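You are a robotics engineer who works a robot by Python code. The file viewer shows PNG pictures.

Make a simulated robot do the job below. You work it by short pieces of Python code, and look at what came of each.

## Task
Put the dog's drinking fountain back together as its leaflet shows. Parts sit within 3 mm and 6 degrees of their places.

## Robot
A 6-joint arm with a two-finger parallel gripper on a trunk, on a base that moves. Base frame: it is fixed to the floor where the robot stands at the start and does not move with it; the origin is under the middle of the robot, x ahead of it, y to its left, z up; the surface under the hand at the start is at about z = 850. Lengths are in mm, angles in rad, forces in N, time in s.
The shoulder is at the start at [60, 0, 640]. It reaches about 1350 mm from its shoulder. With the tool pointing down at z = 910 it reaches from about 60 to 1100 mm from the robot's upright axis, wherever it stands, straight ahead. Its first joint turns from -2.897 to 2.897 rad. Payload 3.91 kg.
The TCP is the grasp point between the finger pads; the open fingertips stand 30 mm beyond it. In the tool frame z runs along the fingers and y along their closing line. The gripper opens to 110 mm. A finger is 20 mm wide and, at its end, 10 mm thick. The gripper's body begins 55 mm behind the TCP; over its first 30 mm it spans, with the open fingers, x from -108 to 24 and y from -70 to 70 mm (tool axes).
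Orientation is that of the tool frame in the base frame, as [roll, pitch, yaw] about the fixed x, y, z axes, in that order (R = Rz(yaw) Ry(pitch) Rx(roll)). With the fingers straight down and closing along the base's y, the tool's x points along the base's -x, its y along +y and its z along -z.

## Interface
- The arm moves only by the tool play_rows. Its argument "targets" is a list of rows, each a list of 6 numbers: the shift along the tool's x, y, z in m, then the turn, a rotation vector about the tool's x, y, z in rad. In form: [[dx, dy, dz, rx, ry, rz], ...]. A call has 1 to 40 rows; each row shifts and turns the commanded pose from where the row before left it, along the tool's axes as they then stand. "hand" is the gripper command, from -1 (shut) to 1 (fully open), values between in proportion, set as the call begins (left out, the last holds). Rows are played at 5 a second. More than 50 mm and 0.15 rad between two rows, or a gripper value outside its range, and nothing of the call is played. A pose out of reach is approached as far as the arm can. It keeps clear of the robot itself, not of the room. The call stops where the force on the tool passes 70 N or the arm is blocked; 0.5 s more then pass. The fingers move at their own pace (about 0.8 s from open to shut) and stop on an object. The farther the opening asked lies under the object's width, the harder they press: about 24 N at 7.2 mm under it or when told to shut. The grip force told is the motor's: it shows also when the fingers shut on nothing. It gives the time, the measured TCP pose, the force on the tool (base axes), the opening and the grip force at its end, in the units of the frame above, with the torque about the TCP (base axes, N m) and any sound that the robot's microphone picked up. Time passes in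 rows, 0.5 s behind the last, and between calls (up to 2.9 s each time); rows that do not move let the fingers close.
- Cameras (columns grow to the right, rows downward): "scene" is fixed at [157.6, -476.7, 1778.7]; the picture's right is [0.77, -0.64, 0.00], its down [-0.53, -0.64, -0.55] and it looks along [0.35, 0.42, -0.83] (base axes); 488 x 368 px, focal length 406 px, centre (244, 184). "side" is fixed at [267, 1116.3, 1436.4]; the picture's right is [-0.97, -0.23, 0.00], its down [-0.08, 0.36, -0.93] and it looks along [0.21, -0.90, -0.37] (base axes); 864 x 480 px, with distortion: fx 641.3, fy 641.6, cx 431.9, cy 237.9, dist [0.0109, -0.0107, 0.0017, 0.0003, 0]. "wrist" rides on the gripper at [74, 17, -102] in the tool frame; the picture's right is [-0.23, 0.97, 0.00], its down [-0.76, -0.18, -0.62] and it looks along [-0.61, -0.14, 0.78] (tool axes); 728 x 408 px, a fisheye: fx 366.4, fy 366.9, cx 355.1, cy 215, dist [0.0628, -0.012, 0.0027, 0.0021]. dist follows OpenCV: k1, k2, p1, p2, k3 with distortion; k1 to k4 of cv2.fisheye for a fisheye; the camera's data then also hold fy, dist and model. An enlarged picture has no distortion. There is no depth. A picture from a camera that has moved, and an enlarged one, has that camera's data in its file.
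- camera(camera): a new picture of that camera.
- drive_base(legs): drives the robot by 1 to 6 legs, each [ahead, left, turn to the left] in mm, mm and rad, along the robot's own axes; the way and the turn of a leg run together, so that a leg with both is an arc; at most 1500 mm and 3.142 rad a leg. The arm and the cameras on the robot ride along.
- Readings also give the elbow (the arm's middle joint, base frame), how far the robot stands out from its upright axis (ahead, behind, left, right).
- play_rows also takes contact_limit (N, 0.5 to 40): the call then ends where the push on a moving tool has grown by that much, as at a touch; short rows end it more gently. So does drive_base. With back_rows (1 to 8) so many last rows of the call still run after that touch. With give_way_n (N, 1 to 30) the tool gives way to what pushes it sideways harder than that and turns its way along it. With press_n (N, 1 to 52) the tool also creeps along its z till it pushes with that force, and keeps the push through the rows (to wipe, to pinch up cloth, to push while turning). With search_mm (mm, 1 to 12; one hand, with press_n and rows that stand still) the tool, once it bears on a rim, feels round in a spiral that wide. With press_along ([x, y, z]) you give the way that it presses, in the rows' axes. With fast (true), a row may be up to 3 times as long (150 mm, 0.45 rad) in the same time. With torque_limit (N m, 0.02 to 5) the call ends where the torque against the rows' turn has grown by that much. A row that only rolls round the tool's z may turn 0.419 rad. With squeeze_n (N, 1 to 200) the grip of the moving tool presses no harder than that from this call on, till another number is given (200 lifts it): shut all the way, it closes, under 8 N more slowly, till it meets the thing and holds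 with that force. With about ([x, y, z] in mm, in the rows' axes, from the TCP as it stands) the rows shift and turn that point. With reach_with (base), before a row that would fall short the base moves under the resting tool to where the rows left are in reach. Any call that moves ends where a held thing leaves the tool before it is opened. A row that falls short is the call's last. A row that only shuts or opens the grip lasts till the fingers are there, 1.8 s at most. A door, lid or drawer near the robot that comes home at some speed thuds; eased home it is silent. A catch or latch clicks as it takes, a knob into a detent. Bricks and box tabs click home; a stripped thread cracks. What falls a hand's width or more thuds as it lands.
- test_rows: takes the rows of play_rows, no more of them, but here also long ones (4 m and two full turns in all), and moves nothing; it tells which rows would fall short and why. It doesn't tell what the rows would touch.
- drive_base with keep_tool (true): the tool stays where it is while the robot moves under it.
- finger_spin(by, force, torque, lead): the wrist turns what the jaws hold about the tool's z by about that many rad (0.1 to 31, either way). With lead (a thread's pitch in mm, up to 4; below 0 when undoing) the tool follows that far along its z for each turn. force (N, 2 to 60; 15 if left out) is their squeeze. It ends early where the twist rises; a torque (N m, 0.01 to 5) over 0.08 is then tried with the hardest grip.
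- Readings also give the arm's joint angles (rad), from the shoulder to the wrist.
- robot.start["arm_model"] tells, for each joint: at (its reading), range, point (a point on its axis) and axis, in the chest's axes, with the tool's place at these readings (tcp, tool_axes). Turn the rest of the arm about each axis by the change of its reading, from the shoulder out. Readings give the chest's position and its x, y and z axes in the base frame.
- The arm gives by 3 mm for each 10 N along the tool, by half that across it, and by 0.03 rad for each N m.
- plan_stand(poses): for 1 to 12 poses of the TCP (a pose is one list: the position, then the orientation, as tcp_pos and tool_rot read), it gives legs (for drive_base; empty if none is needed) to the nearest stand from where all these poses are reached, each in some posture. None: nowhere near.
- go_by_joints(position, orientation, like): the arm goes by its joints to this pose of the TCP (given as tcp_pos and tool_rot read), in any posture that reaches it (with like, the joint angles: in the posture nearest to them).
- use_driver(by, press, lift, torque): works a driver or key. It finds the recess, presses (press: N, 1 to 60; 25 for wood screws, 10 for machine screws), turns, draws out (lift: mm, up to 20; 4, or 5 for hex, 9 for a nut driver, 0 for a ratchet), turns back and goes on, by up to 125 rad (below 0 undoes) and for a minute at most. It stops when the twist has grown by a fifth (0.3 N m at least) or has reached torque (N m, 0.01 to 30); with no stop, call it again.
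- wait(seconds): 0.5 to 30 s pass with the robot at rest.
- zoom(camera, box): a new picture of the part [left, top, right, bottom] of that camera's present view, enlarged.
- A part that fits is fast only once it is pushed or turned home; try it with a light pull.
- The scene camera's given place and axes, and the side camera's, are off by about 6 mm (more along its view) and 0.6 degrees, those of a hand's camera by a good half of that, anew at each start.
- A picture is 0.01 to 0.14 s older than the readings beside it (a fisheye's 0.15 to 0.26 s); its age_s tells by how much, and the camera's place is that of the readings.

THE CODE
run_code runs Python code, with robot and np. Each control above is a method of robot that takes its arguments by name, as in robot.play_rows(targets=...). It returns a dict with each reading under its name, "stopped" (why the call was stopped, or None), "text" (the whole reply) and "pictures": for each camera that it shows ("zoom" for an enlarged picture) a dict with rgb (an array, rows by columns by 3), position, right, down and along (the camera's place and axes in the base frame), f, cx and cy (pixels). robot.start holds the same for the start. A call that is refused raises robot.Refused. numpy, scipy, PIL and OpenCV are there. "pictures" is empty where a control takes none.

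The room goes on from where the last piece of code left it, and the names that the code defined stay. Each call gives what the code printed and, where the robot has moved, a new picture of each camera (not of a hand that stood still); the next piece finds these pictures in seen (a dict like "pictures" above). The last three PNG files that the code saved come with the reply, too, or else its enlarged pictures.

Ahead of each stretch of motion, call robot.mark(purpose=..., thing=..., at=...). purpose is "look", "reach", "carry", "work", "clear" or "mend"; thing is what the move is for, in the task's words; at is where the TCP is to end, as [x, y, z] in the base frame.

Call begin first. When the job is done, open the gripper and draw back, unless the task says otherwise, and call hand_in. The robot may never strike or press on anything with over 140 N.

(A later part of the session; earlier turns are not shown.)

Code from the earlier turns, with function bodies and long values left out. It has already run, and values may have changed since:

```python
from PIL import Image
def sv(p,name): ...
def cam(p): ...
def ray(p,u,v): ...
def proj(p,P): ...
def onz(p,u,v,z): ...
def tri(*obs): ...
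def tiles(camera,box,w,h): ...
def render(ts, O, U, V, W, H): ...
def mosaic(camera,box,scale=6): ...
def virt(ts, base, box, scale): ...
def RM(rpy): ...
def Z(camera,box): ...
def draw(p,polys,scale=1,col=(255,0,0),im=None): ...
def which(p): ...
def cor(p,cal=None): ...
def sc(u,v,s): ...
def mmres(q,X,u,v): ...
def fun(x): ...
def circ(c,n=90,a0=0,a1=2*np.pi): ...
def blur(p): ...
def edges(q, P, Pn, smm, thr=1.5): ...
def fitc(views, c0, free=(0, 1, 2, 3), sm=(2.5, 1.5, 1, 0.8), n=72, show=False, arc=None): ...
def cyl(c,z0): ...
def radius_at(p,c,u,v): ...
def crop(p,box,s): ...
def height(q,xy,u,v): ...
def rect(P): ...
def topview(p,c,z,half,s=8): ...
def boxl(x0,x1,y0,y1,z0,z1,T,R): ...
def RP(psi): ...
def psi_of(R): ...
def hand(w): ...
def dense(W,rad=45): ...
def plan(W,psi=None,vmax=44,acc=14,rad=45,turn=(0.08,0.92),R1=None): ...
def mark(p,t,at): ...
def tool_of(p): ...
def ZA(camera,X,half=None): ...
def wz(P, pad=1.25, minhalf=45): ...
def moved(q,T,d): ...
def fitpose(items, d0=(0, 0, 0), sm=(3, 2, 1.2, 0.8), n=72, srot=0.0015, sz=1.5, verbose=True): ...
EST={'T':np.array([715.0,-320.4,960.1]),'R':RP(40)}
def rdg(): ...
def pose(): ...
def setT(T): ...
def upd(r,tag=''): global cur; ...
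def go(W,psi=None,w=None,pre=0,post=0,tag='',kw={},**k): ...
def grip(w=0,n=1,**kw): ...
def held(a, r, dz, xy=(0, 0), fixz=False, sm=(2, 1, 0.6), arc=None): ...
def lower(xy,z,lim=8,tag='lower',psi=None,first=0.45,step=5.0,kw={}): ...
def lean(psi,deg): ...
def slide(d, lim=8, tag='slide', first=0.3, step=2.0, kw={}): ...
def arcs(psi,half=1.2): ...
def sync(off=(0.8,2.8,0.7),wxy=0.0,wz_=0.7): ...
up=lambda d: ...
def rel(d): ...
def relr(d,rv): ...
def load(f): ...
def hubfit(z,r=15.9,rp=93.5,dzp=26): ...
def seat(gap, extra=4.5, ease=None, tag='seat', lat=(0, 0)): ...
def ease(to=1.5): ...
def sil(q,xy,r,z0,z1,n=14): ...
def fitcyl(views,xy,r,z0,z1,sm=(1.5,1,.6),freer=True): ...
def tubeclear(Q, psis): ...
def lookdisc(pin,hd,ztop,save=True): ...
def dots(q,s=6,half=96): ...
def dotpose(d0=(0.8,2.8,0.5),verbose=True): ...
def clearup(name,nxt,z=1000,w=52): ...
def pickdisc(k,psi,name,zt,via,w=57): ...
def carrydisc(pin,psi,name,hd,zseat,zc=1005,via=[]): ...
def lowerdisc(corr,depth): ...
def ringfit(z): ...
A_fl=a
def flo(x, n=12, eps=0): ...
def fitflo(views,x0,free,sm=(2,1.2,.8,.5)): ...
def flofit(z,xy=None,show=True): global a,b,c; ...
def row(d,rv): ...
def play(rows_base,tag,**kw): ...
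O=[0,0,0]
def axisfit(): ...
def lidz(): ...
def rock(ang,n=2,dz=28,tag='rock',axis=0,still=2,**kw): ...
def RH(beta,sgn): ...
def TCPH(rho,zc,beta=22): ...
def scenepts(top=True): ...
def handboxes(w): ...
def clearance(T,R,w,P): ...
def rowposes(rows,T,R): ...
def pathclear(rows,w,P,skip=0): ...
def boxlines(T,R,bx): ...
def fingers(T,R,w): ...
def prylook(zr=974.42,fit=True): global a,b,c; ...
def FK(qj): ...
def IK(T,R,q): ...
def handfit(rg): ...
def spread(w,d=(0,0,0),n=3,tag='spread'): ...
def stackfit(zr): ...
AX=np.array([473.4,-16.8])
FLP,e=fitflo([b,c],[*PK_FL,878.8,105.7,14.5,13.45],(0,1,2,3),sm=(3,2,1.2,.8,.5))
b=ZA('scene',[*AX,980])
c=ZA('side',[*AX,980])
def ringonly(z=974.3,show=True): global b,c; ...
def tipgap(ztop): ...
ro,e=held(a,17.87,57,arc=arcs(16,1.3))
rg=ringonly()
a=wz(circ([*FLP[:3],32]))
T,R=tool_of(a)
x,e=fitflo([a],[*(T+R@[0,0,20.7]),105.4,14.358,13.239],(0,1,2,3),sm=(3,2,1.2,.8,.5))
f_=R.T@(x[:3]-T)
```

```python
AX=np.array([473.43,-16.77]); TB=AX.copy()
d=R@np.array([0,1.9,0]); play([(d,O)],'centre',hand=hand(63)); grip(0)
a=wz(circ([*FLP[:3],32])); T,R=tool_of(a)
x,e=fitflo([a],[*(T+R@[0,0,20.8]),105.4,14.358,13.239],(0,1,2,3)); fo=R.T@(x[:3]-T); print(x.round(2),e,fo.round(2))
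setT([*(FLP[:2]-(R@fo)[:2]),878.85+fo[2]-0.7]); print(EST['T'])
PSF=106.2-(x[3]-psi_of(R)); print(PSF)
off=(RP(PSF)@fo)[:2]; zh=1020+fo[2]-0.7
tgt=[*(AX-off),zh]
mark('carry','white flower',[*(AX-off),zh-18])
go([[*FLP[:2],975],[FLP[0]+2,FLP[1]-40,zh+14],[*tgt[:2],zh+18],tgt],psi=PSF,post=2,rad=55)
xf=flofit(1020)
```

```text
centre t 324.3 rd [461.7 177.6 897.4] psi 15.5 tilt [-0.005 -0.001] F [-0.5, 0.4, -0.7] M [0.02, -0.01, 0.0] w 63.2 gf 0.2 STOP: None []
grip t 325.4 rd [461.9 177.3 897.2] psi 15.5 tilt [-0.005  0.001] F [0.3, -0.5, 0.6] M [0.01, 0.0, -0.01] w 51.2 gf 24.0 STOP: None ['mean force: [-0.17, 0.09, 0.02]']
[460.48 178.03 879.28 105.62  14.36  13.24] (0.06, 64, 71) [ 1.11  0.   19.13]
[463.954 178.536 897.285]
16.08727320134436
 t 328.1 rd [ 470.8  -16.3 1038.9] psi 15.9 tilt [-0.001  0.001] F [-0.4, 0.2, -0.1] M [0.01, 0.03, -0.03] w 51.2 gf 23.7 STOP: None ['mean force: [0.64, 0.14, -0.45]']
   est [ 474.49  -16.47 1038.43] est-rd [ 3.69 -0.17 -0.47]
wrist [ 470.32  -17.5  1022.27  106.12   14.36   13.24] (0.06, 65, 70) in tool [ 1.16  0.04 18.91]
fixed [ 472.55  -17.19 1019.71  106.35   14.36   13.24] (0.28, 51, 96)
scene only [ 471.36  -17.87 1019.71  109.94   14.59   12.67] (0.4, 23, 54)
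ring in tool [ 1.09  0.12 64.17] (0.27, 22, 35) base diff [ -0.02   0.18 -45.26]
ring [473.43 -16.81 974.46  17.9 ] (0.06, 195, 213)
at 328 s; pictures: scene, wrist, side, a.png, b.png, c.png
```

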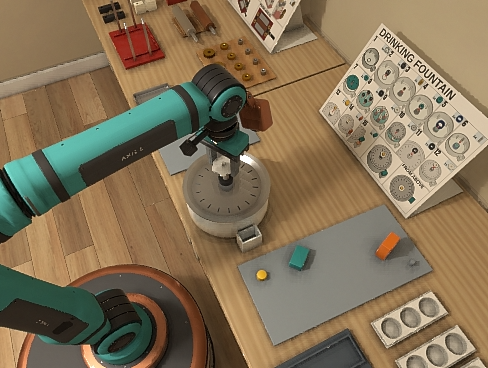

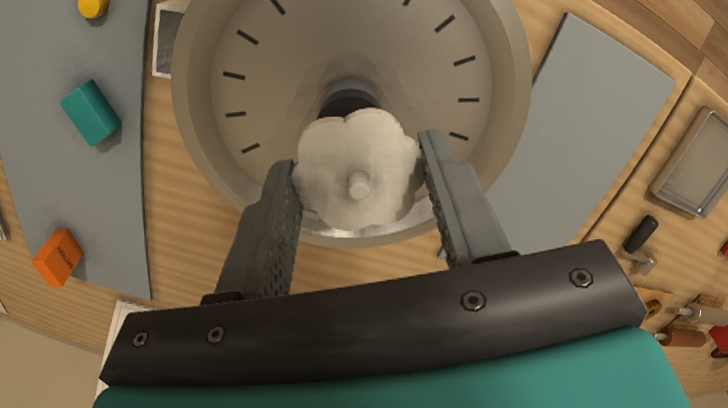

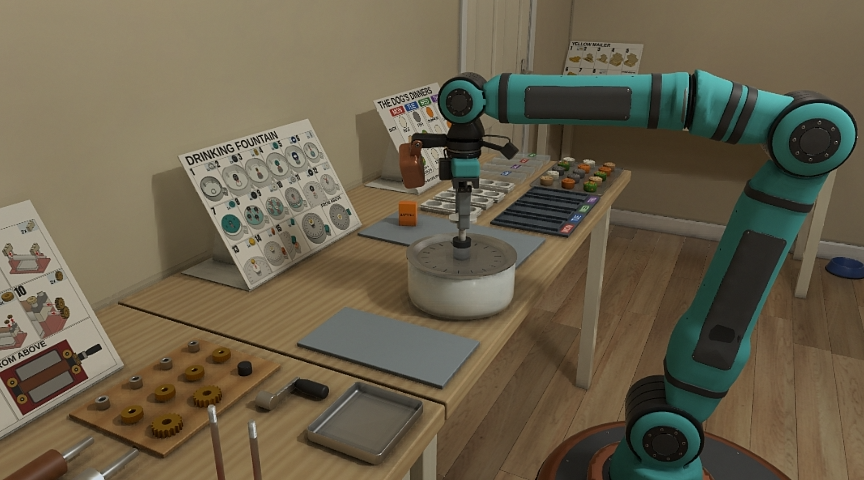

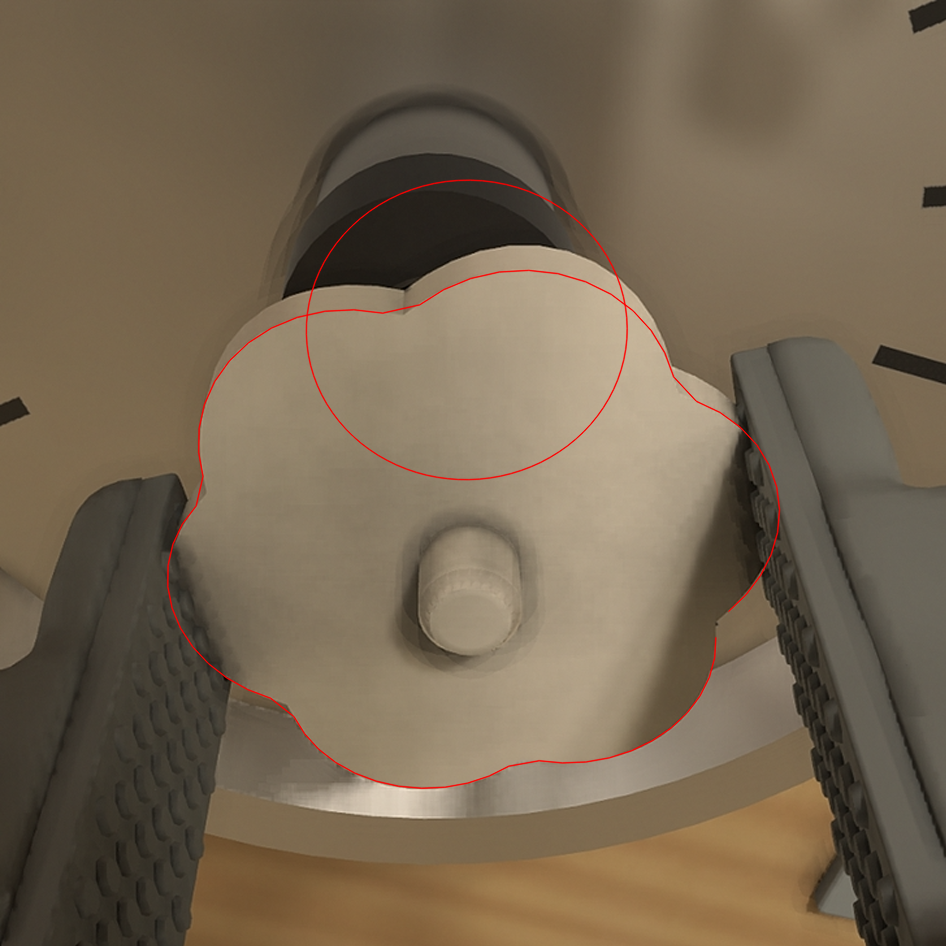

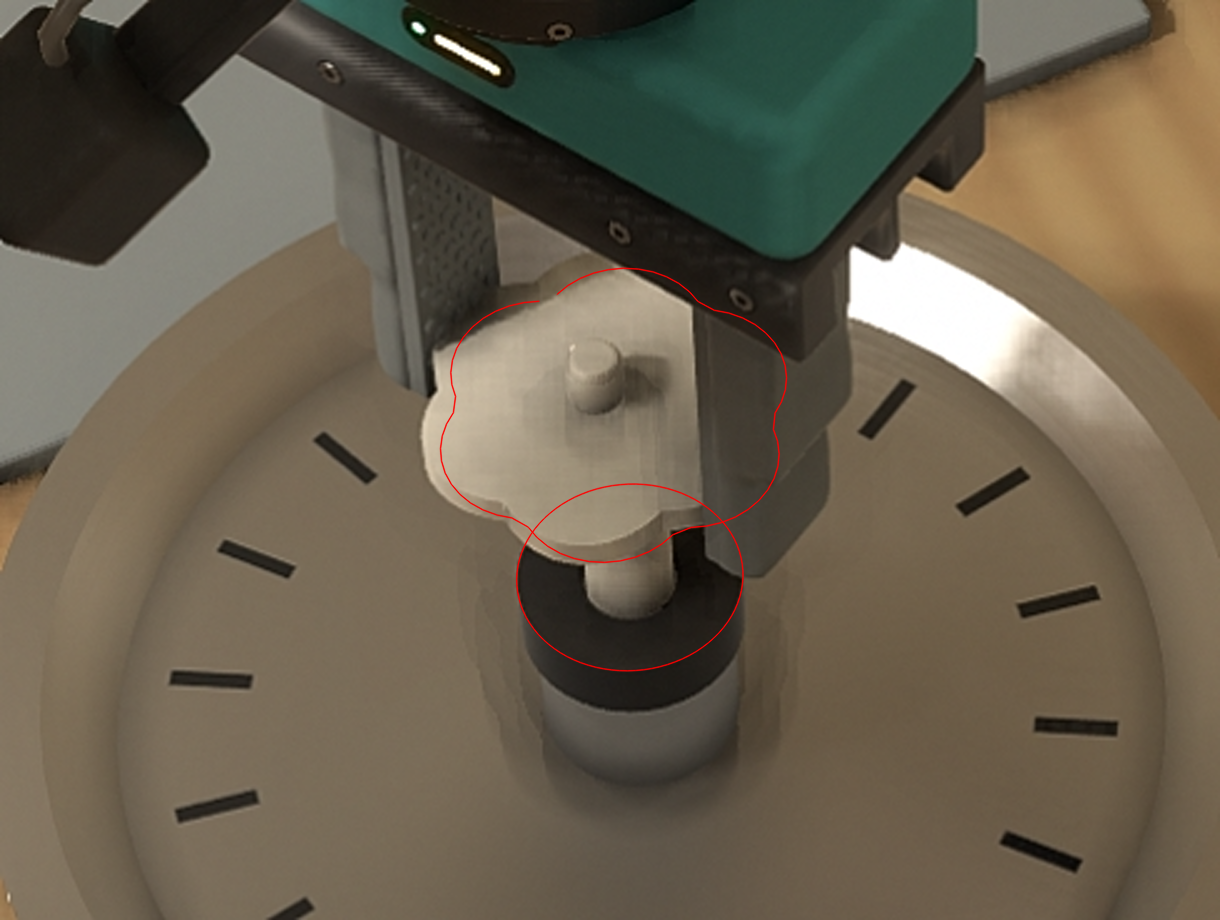

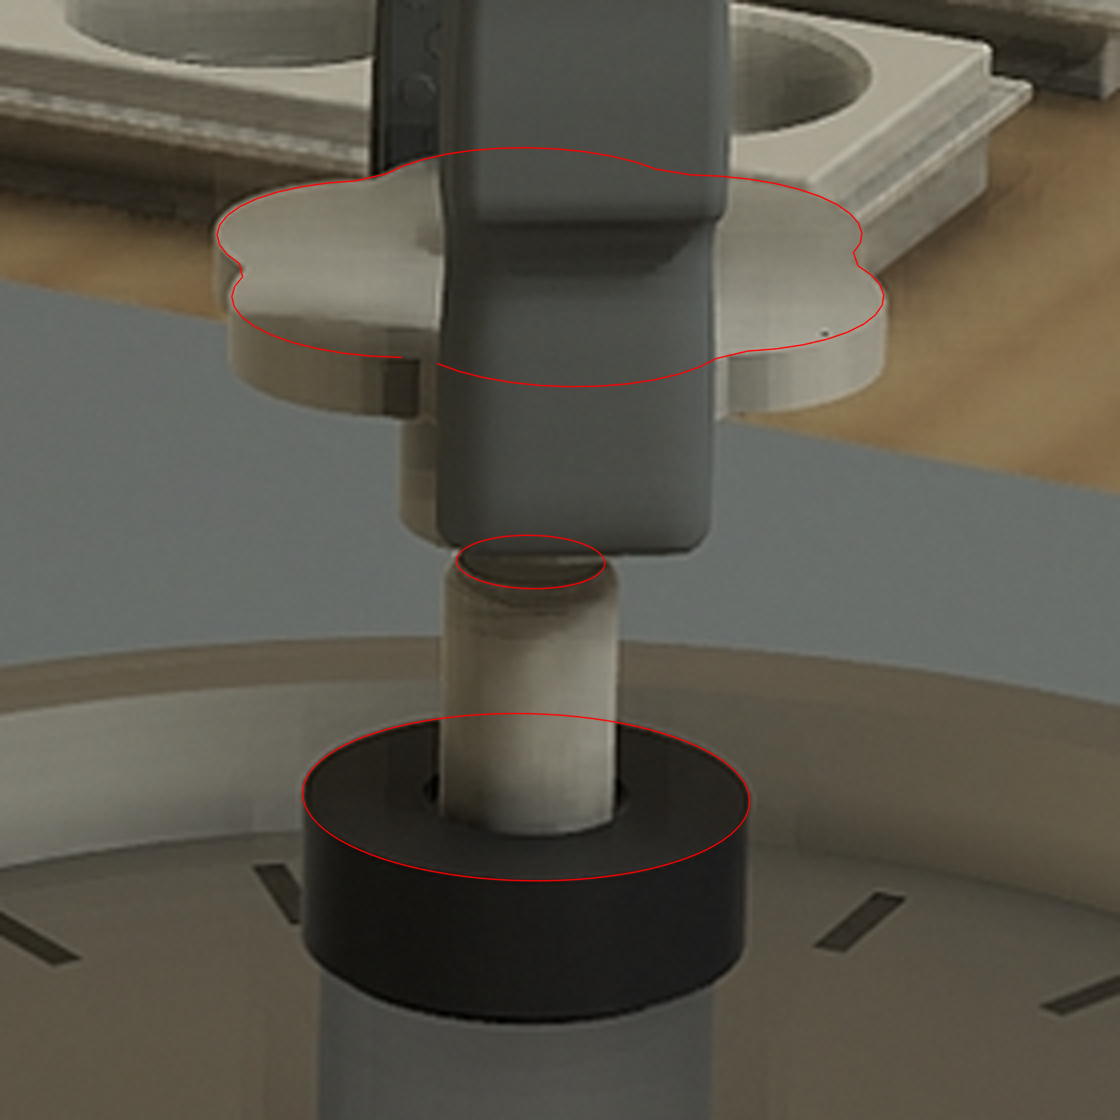

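```python
def flofit2(z,xy):
    global a,b,c
    b=ZA('scene',[*AX,1005]); c=ZA('side',[*AX,1000]); best=None
    for dx,dy in ((0,0),(0,1.5),(0,-1.5),(1.2,0),(-1.2,0)):
        xf,e=fitflo([b,c],[xy[0]+dx,xy[1]+dy,z,106.2,14.5,13.45],(0,1,2,3),sm=(2,1.2,.8,.5))
        if best is None or e[1]>best[1][1]: best=(xf,e)
    xf,e=best; print('fixed',xf.round(2),e)
    Image.fromarray(draw(cor(b),[flo(xf)],2)).save('b.png')
    q=crop(cor(c),(300,120,580,400),3); Image.fromarray(draw(q,[flo(xf)])).save('c.png')
    return xf
xf=flofit2(1021,[471.7,-13.5])
a=wz(np.r_[circ([*AX,1021,30]),circ([*AX,961,18])]); T,R=tool_of(a)
xw,e=fitflo([a],[*(T+R@fo),106.2,14.358,13.239],(0,1,2,3)); f_=R.T@(xw[:3]-T)
ro,e=held(a,17.87,f_[2]+xf[2]-974.45,xy=(R.T@np.r_[AX-xf[:2],0])[:2]+f_[:2],fixz=True,sm=(1.5,1,.6),arc=arcs(PSF,0.9)); print('ring in tool',ro.round(2),e,'base diff',(R@(ro-f_)).round(2))
```

```text
fixed [ 472.14  -13.66 1020.91  105.48   14.5    13.45] (0.16, 74, 106)
ring in tool [ 0.35 -3.91 65.53] (0.04, 71, 72) base diff [  1.73  -3.45 -46.46]
at 328 s; pictures: b.png, c.png
```

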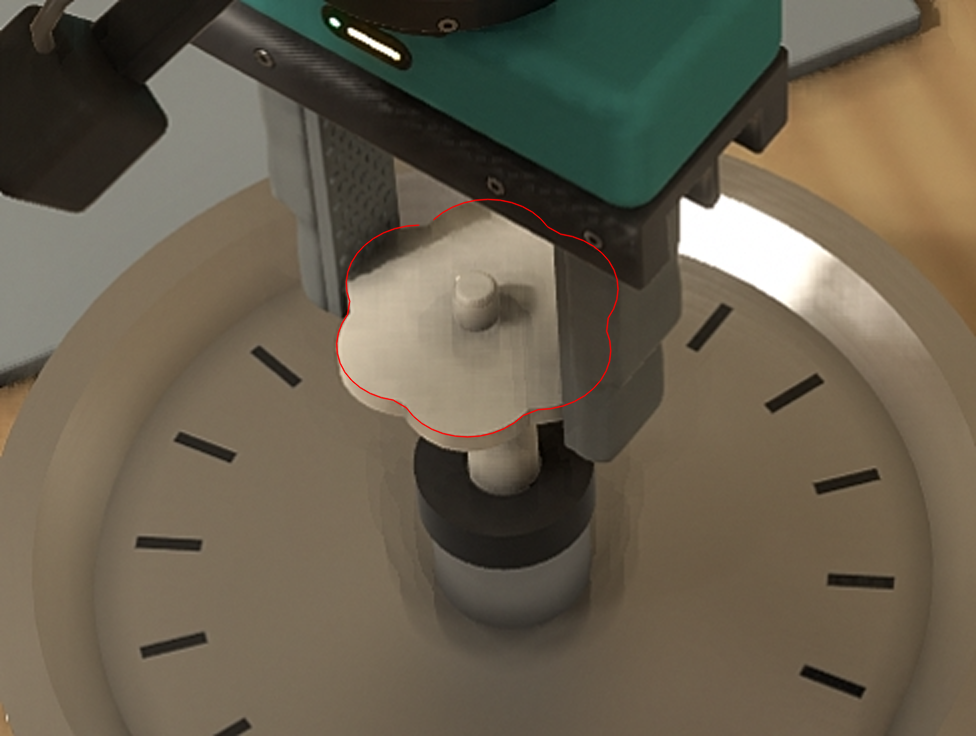

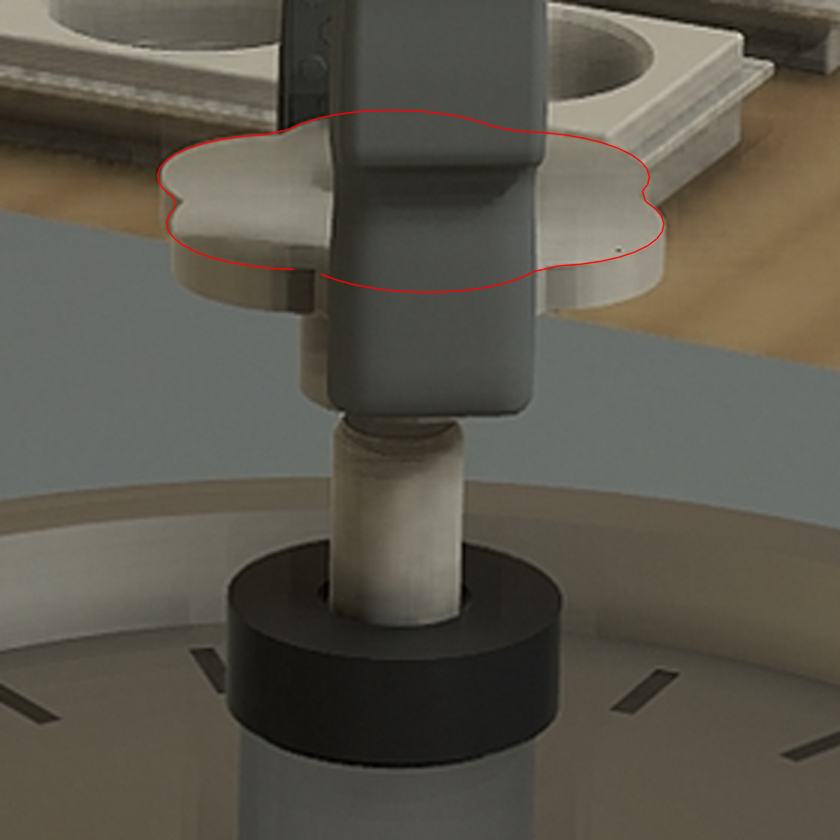

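```python
r=slide([1.35,-3.2,-4.4],lim=2.0,first=0.6,step=1.5)
xf=flofit2(1016.5,AX)
def wristdiff(xf):
    a=wz(np.r_[circ([*AX,xf[2],30]),circ([*AX,961,18])]); T,R=tool_of(a)
    xw,e=fitflo([a],[*(T+R@fo),106.2,14.358,13.239],(0,1,2,3)); f_=R.T@(xw[:3]-T)
    ro,e=held(a,17.87,f_[2]+xf[2]-974.45,xy=(R.T@np.r_[AX-xf[:2],0])[:2]+f_[:2],fixz=True,sm=(1.5,1,.6),arc=arcs(PSF,0.8)); print('ring in tool',ro.round(2),e,'base diff',(R@(ro-f_)).round(2))
wristdiff(xf)
```

```text
slide t 329.1 rd [ 473.7  -19.7 1034.7] psi 15.9 tilt [-0.004  0.003] F [0.5, -0.3, -0.9] M [0.01, 0.04, -0.04] w 51.2 gf 23.9 STOP: None []
   est [ 475.84  -19.67 1034.03]
fixed [ 473.36  -17.   1016.11  104.91   14.5    13.45] (0.2, 65, 104)
ring in tool [ 0.97 -0.09 60.69] (0.02, 72, 72) base diff [  0.01   0.01 -41.66]
at 329 s; pictures: scene, wrist, side, b.png, c.png
```

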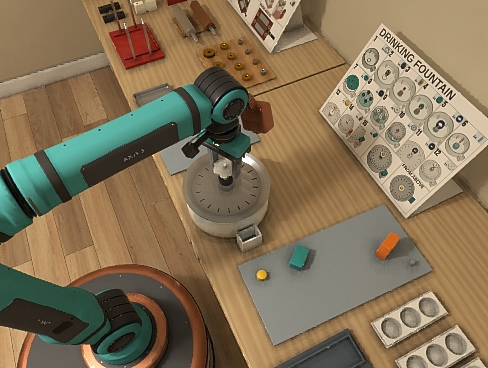

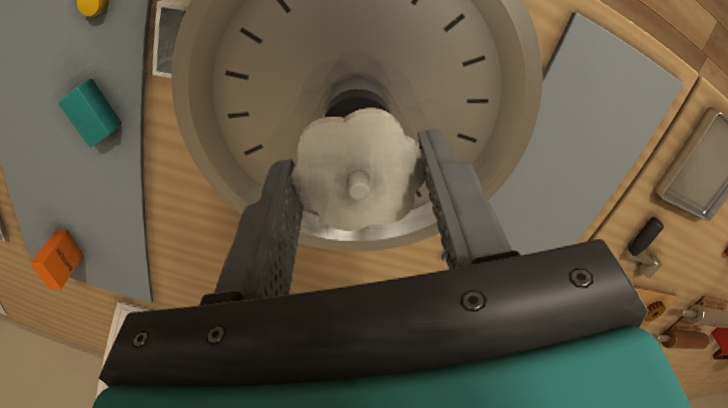

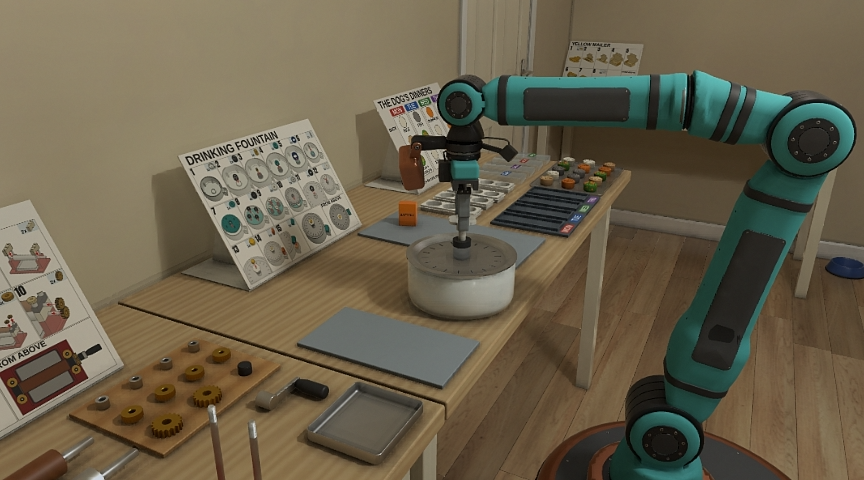

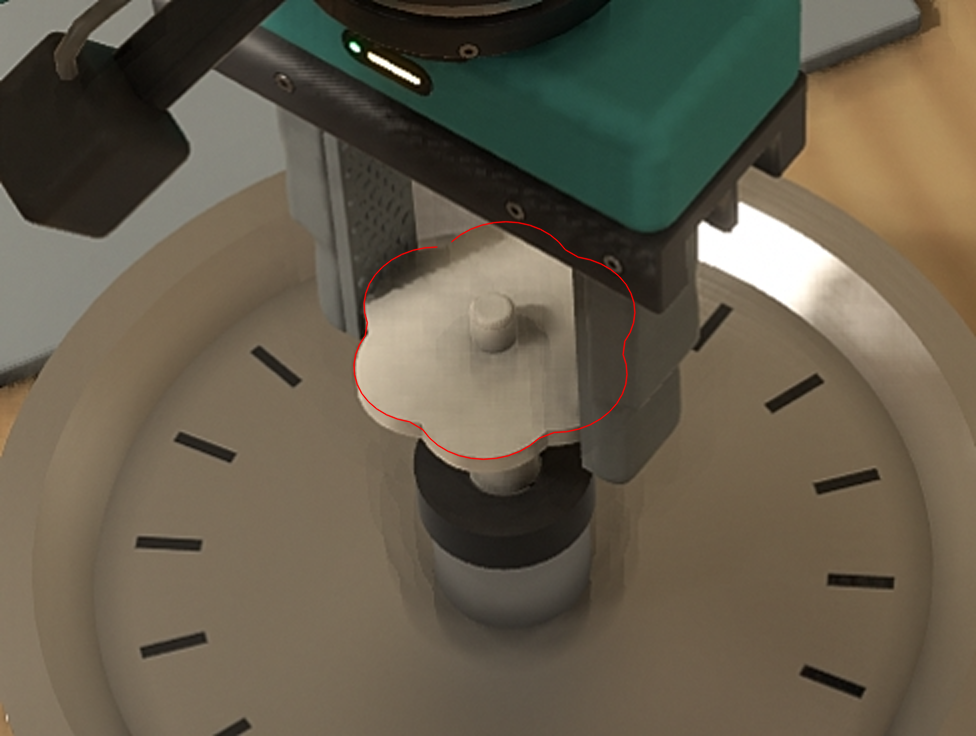

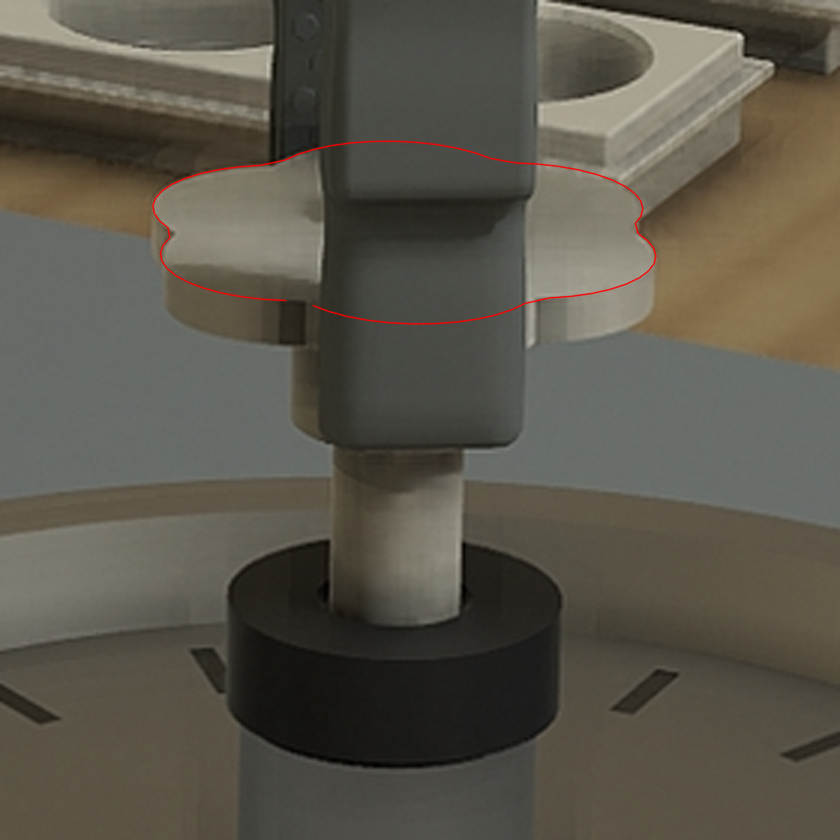

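```python
r=slide([0.0,0.1,-12.8],lim=2.0,first=0.2,step=2.2)
xf=flofit2(1003.3,AX)
if r['stopped'] is None and 'heard' not in r['text']:
    setT([*(xf[:2]-(RP(PSF)@fo)[:2]),xf[2]+fo[2]-0.7]); print(EST['T'])
    mark('work','white flower',[*AX,1037])
    go([[*EST['T'][:2],1035],[*AX,1046]],w=64,pre=2,rad=5)
    xf=flofit2(1001.7,AX)
```

```text
slide t 330.8 rd [ 472.7  -19.6 1021.7] psi 15.9 tilt [-0.002  0.003] F [0.8, 0.4, -0.4] M [0.03, -0.03, -0.02] w 51.2 gf 24.3 STOP: None []
   est [ 475.84  -19.57 1021.23]
fixed [ 473.32  -17.32 1003.46  105.29   14.5    13.45] (0.15, 79, 107)
[ 474.382  -17.017 1021.891]
 t 332.5 rd [ 471.2  -19.1 1044.7] psi 15.9 tilt [-0.001 -0.002] F [-0.4, 0.4, -0.7] M [-0.01, 0.02, -0.02] w 64.1 gf 0.0 STOP: None []
   est [ 473.43  -16.77 1046.  ] est-rd [2.23 2.33 1.3 ]
fixed [ 473.37  -17.09 1001.85  105.86   14.5    13.45] (0.13, 107, 122)
at 333 s; pictures: scene, wrist, side, b.png, c.png
```

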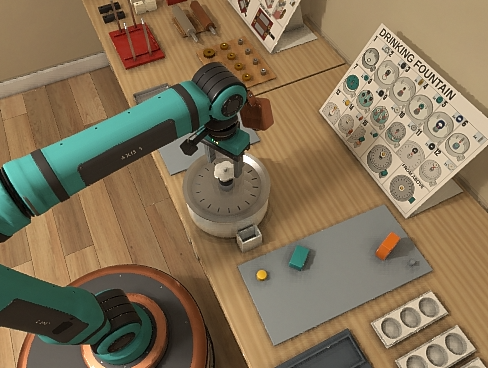

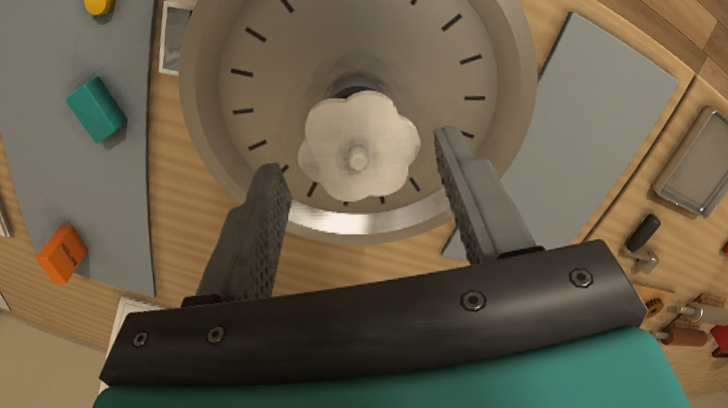

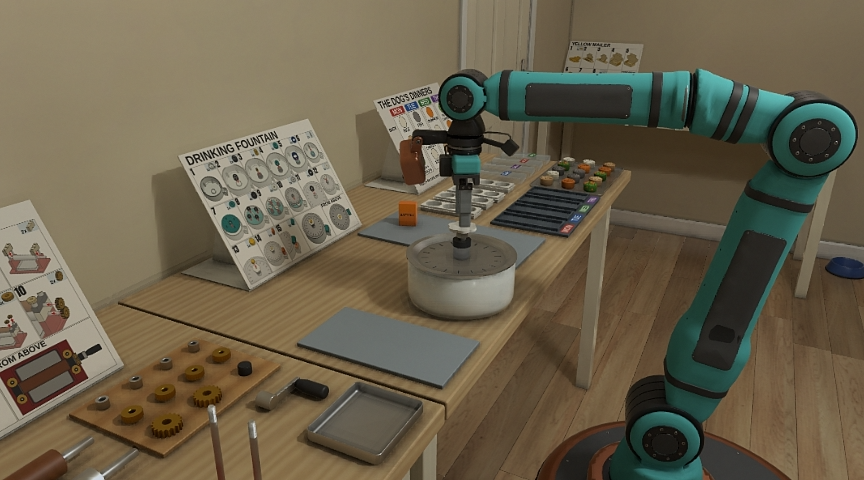

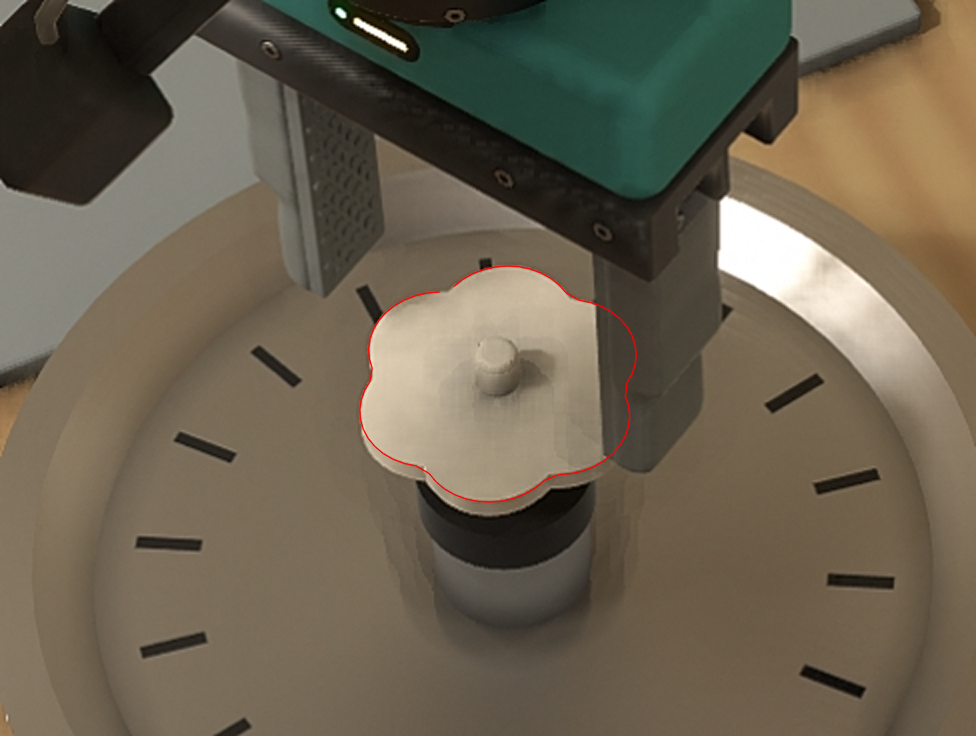

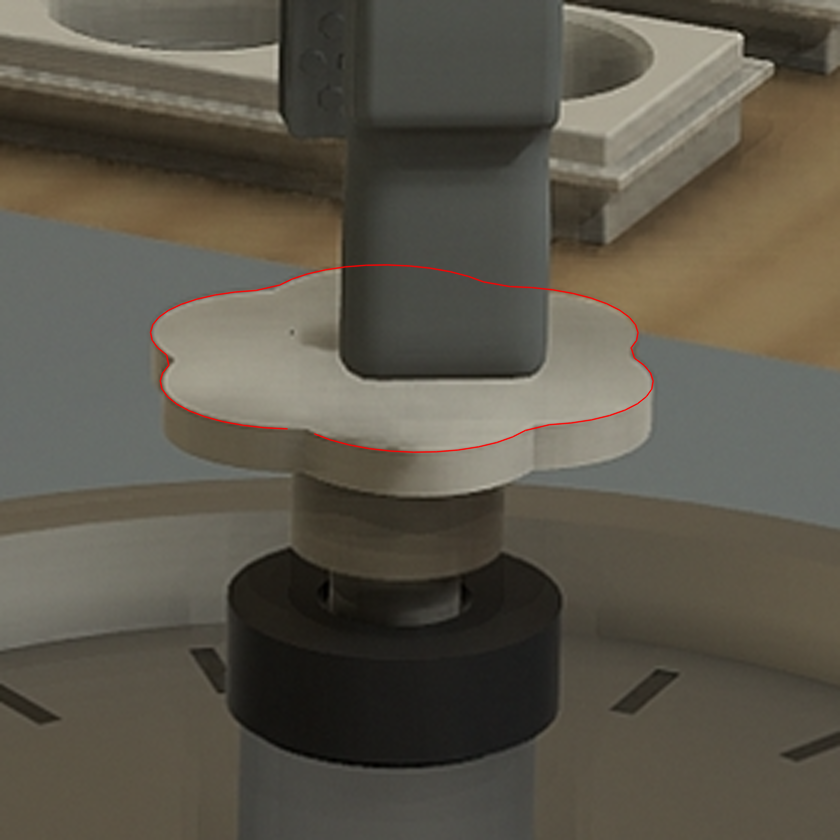

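```python
c0=ZA('side',[*AX,1000]); b0=ZA('scene',[*AX,1005])
pg,e=fitc([b0],[*xf[:2],1010.3,3.4],free=(2,3),sm=(1,.6,.4)); print('peg top',pg,e)
grip(0)
a=wz(np.r_[circ([*AX,1002,30])]); T,R=tool_of(a)
x,e=fitflo([a],[*(T+R@[-0.8,0,44.6]),106,14.358,13.239],(0,1,2,3),sm=(2,1.2,.8,.5)); f_=R.T@(x[:3]-T); print(x.round(2),e,f_.round(2))
c=ZA('side',[*AX,1005]); q=crop(cor(c),(340,130,540,330),5); Image.fromarray(draw(q,[circ(pg),circ([*AX,1015,8])])).save('c.png')
Image.fromarray(draw(cor(a),[flo(x)])).save('a.png')
```

```text
peg top [ 473.366  -17.091 1010.793    3.253] (0.13, 52, 69)
grip t 333.5 rd [ 470.7  -19.3 1044.7] psi 15.9 tilt [-0.002  0.   ] F [-0.2, 0.4, -0.7] M [0.0, -0.02, 0.03] w 0.2 gf 17.1 STOP: None ['mean force: [-0.01, -0.06, 0.14]']
[ 468.77  -19.34 1004.49  106.91   14.36   13.24] (0.21, 33, 47) [ 1.56  0.   41.65]
at 334 s; pictures: scene, wrist, side, c.png, a.png
```

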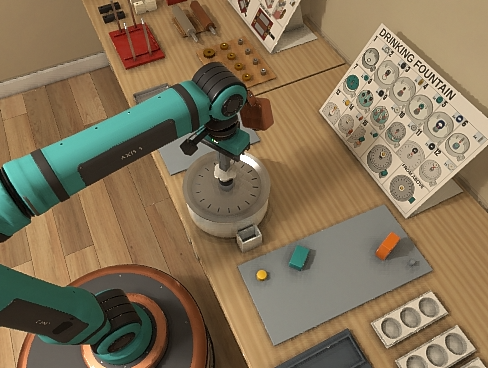

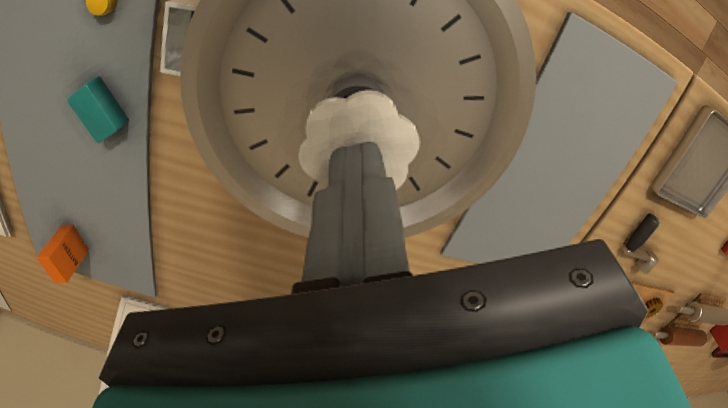

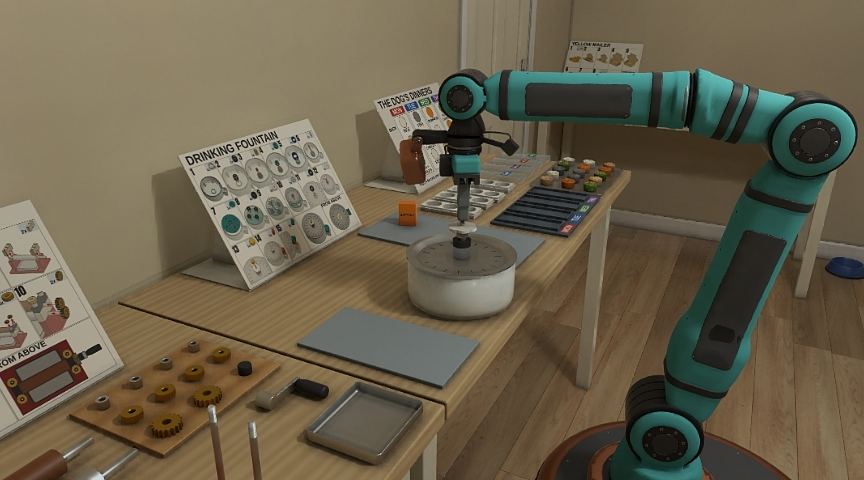

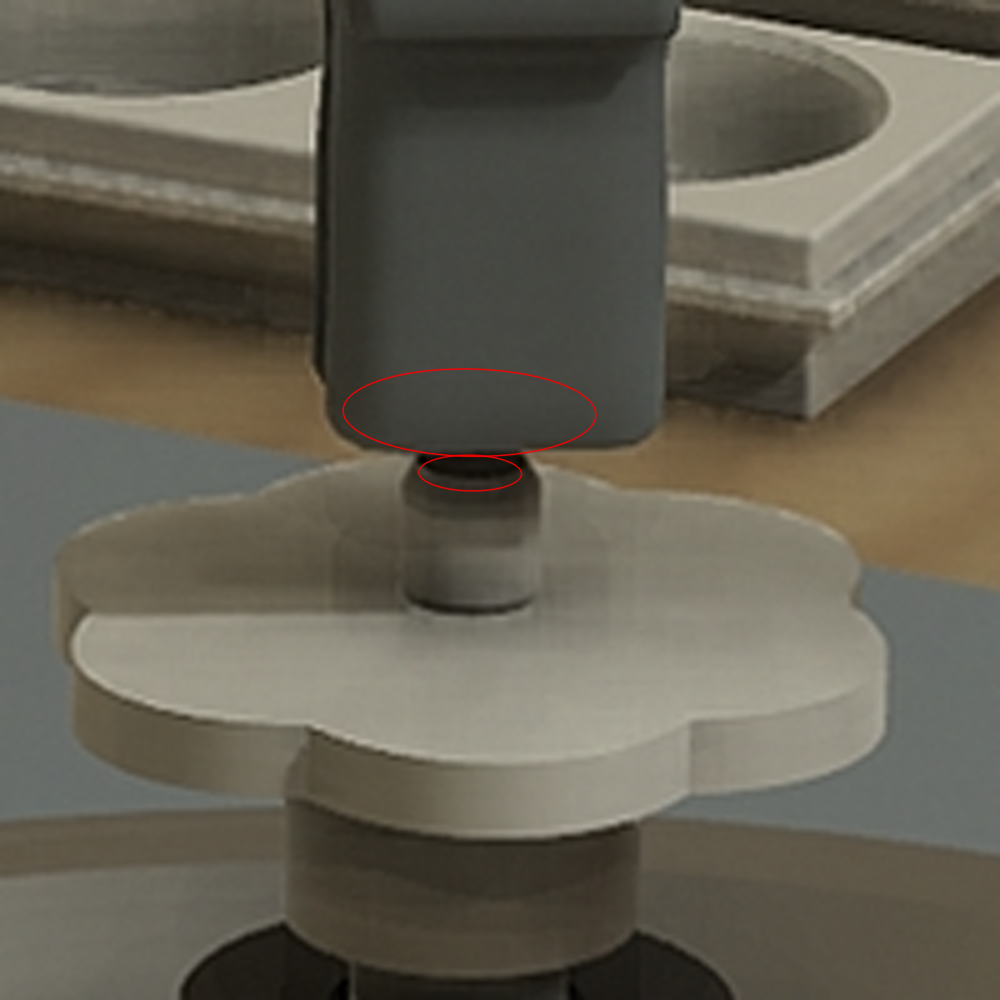

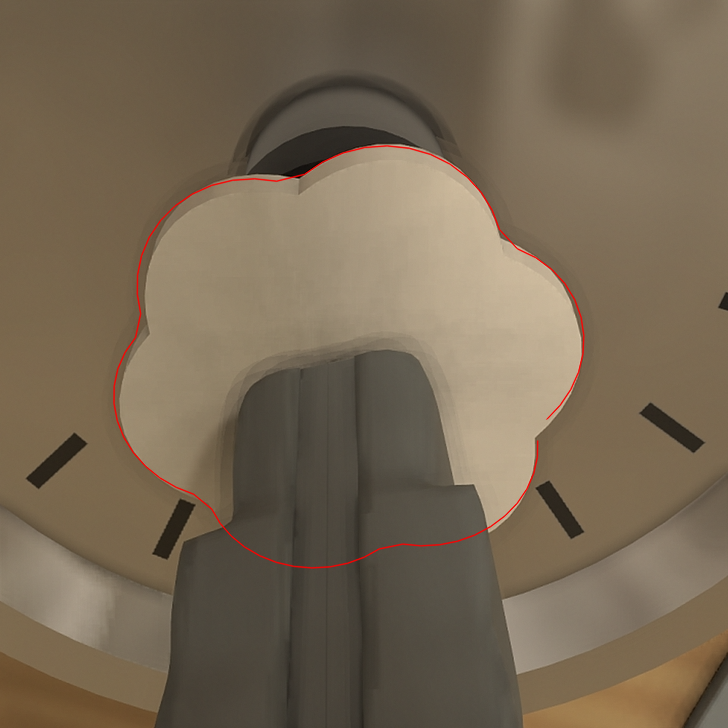

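```python
r=play([([0,0,-1.7],O)]*4+[(O,O)]*2,'press flower')
ZF=1001.9; axisfit()
```

```text
press flower t 334.8 rd [ 471.1  -18.6 1043.2] psi 15.9 tilt [-0.001 -0.002] F [1.1, -0.1, 8.4] M [0.01, -0.04, -0.02] w 0.2 gf 17.4 STOP: None ['mean force: [1.1, 0.31, 7.63]', 'heard: snap']
flower [ 472.81  -16.44 1001.95  105.9    14.5    13.45] (0.14, 95, 125)
ring [473.03 -16.63 974.5   17.9 ] (0.09, 193, 233)
at 335 s; pictures: scene, wrist, side, c.png
```

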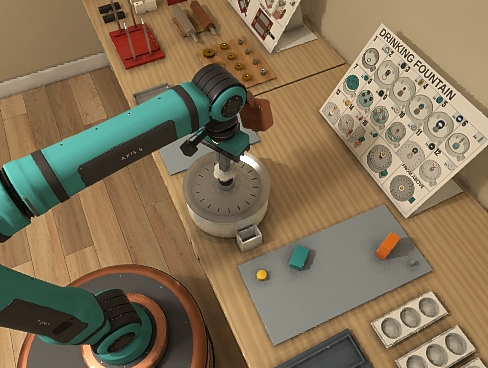

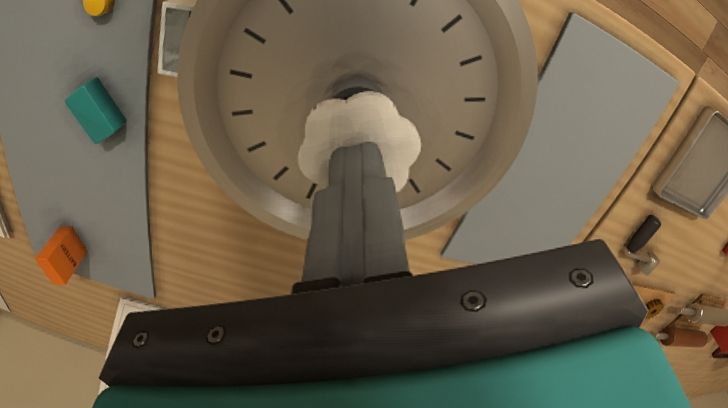

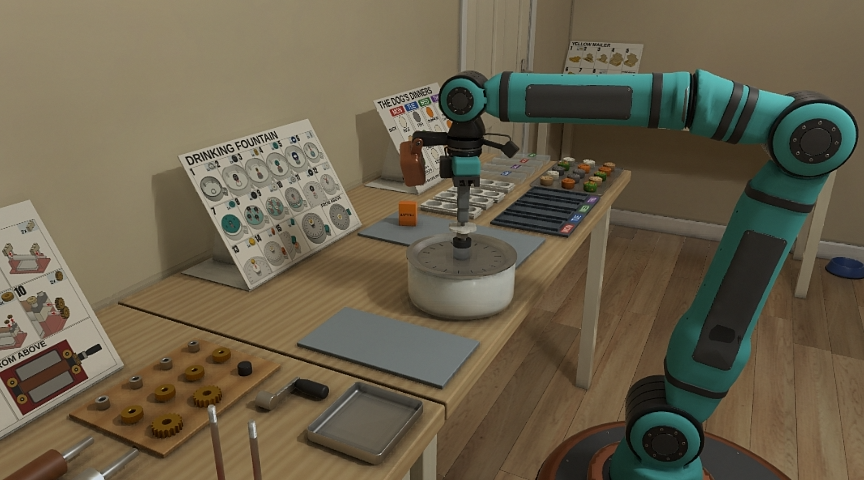

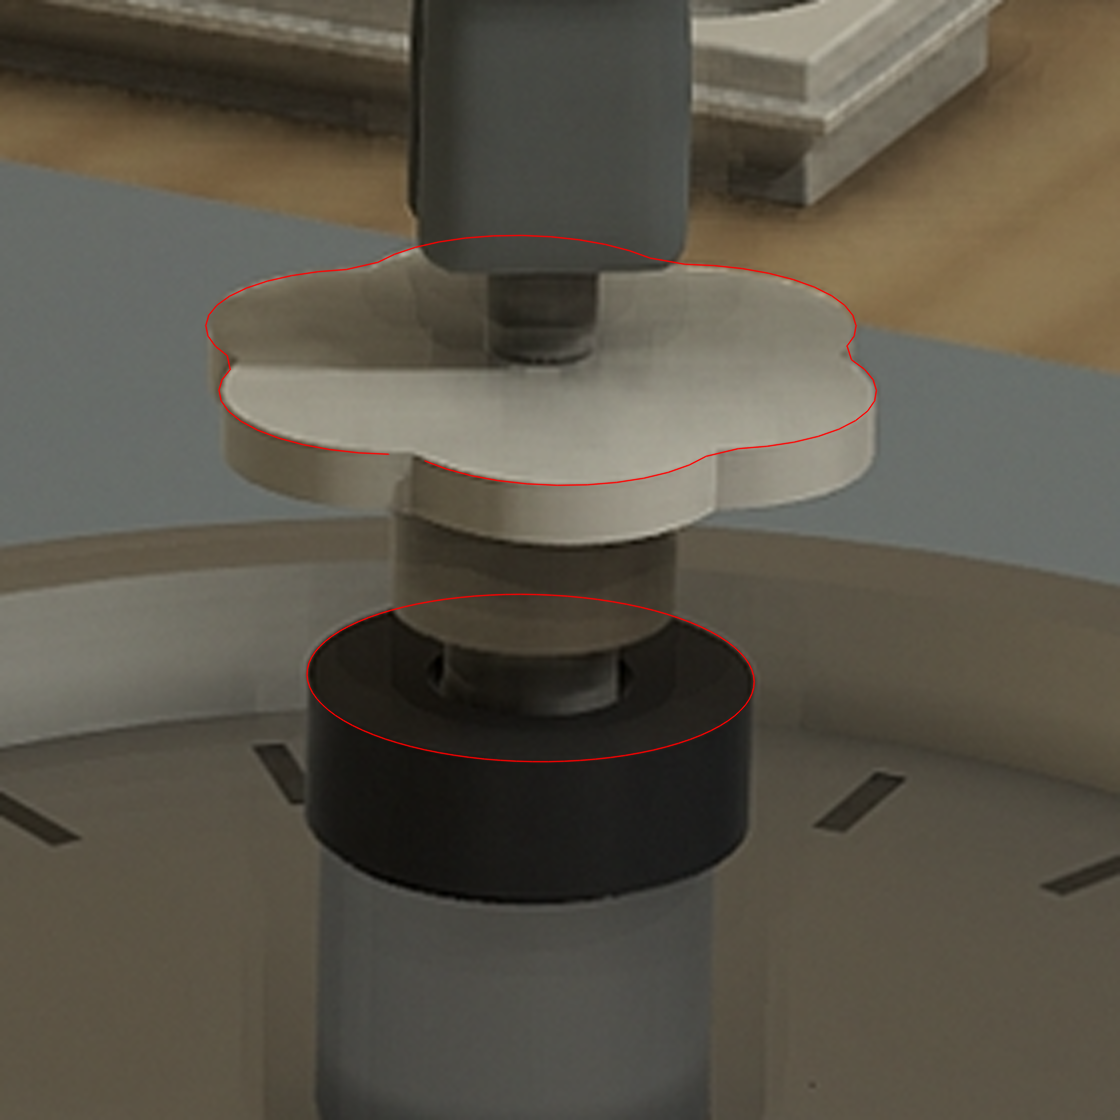

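```python
setT([472.0,-16.6,1042.2-2.6])
mark('clear','white flower',[472,-16.6,1060])
go([[471.8,-16.6,1060]],acc=10)
xf=flofit2(1001.9,AX); FLN=xf.copy()
b=ZA('scene',[408.5,-226.5,870]); 
for z in (869.5,870.5,871.5):
    print(z,fitc([b],[408.5,-226.5,z,11],free=(0,1,3),sm=(2,1.2,.8,.5)))
q=cor(A_fl); 
a=robot.camera(camera='wrist')['pictures']['wrist']
CP,e=fitc([b],[408.5,-226.5,870.5,11],free=(0,1,3),sm=(2,1.2,.8,.5))
Image.fromarray(draw(cor(b),[circ(CP),circ([*CP[:2],857.4,CP[3]])],2)).save('a.png')
```

```text
t 335.9 rd [ 471.5  -20.4 1059. ] psi 15.9 tilt [-0.002  0.   ] F [-0.3, 0.5, 0.2] M [0.02, -0.01, -0.01] w 0.2 gf 16.9 STOP: None []
   est [ 471.8  -16.6 1060. ] est-rd [0.3 3.8 1. ]
fixed [ 473.31  -16.58 1002.04  105.69   14.5    13.45] (0.11, 114, 132)
869.5 (array([ 408.912, -226.211,  869.5  ,   10.893]), (0.08, 63, 72))
870.5 (array([ 408.642, -226.487,  870.5  ,   10.881]), (0.08, 63, 72))
871.5 (array([ 408.361, -226.747,  871.5  ,   10.868]), (0.07, 64, 72))
at 336 s; pictures: scene, wrist, side, b.png, c.png, a.png
```

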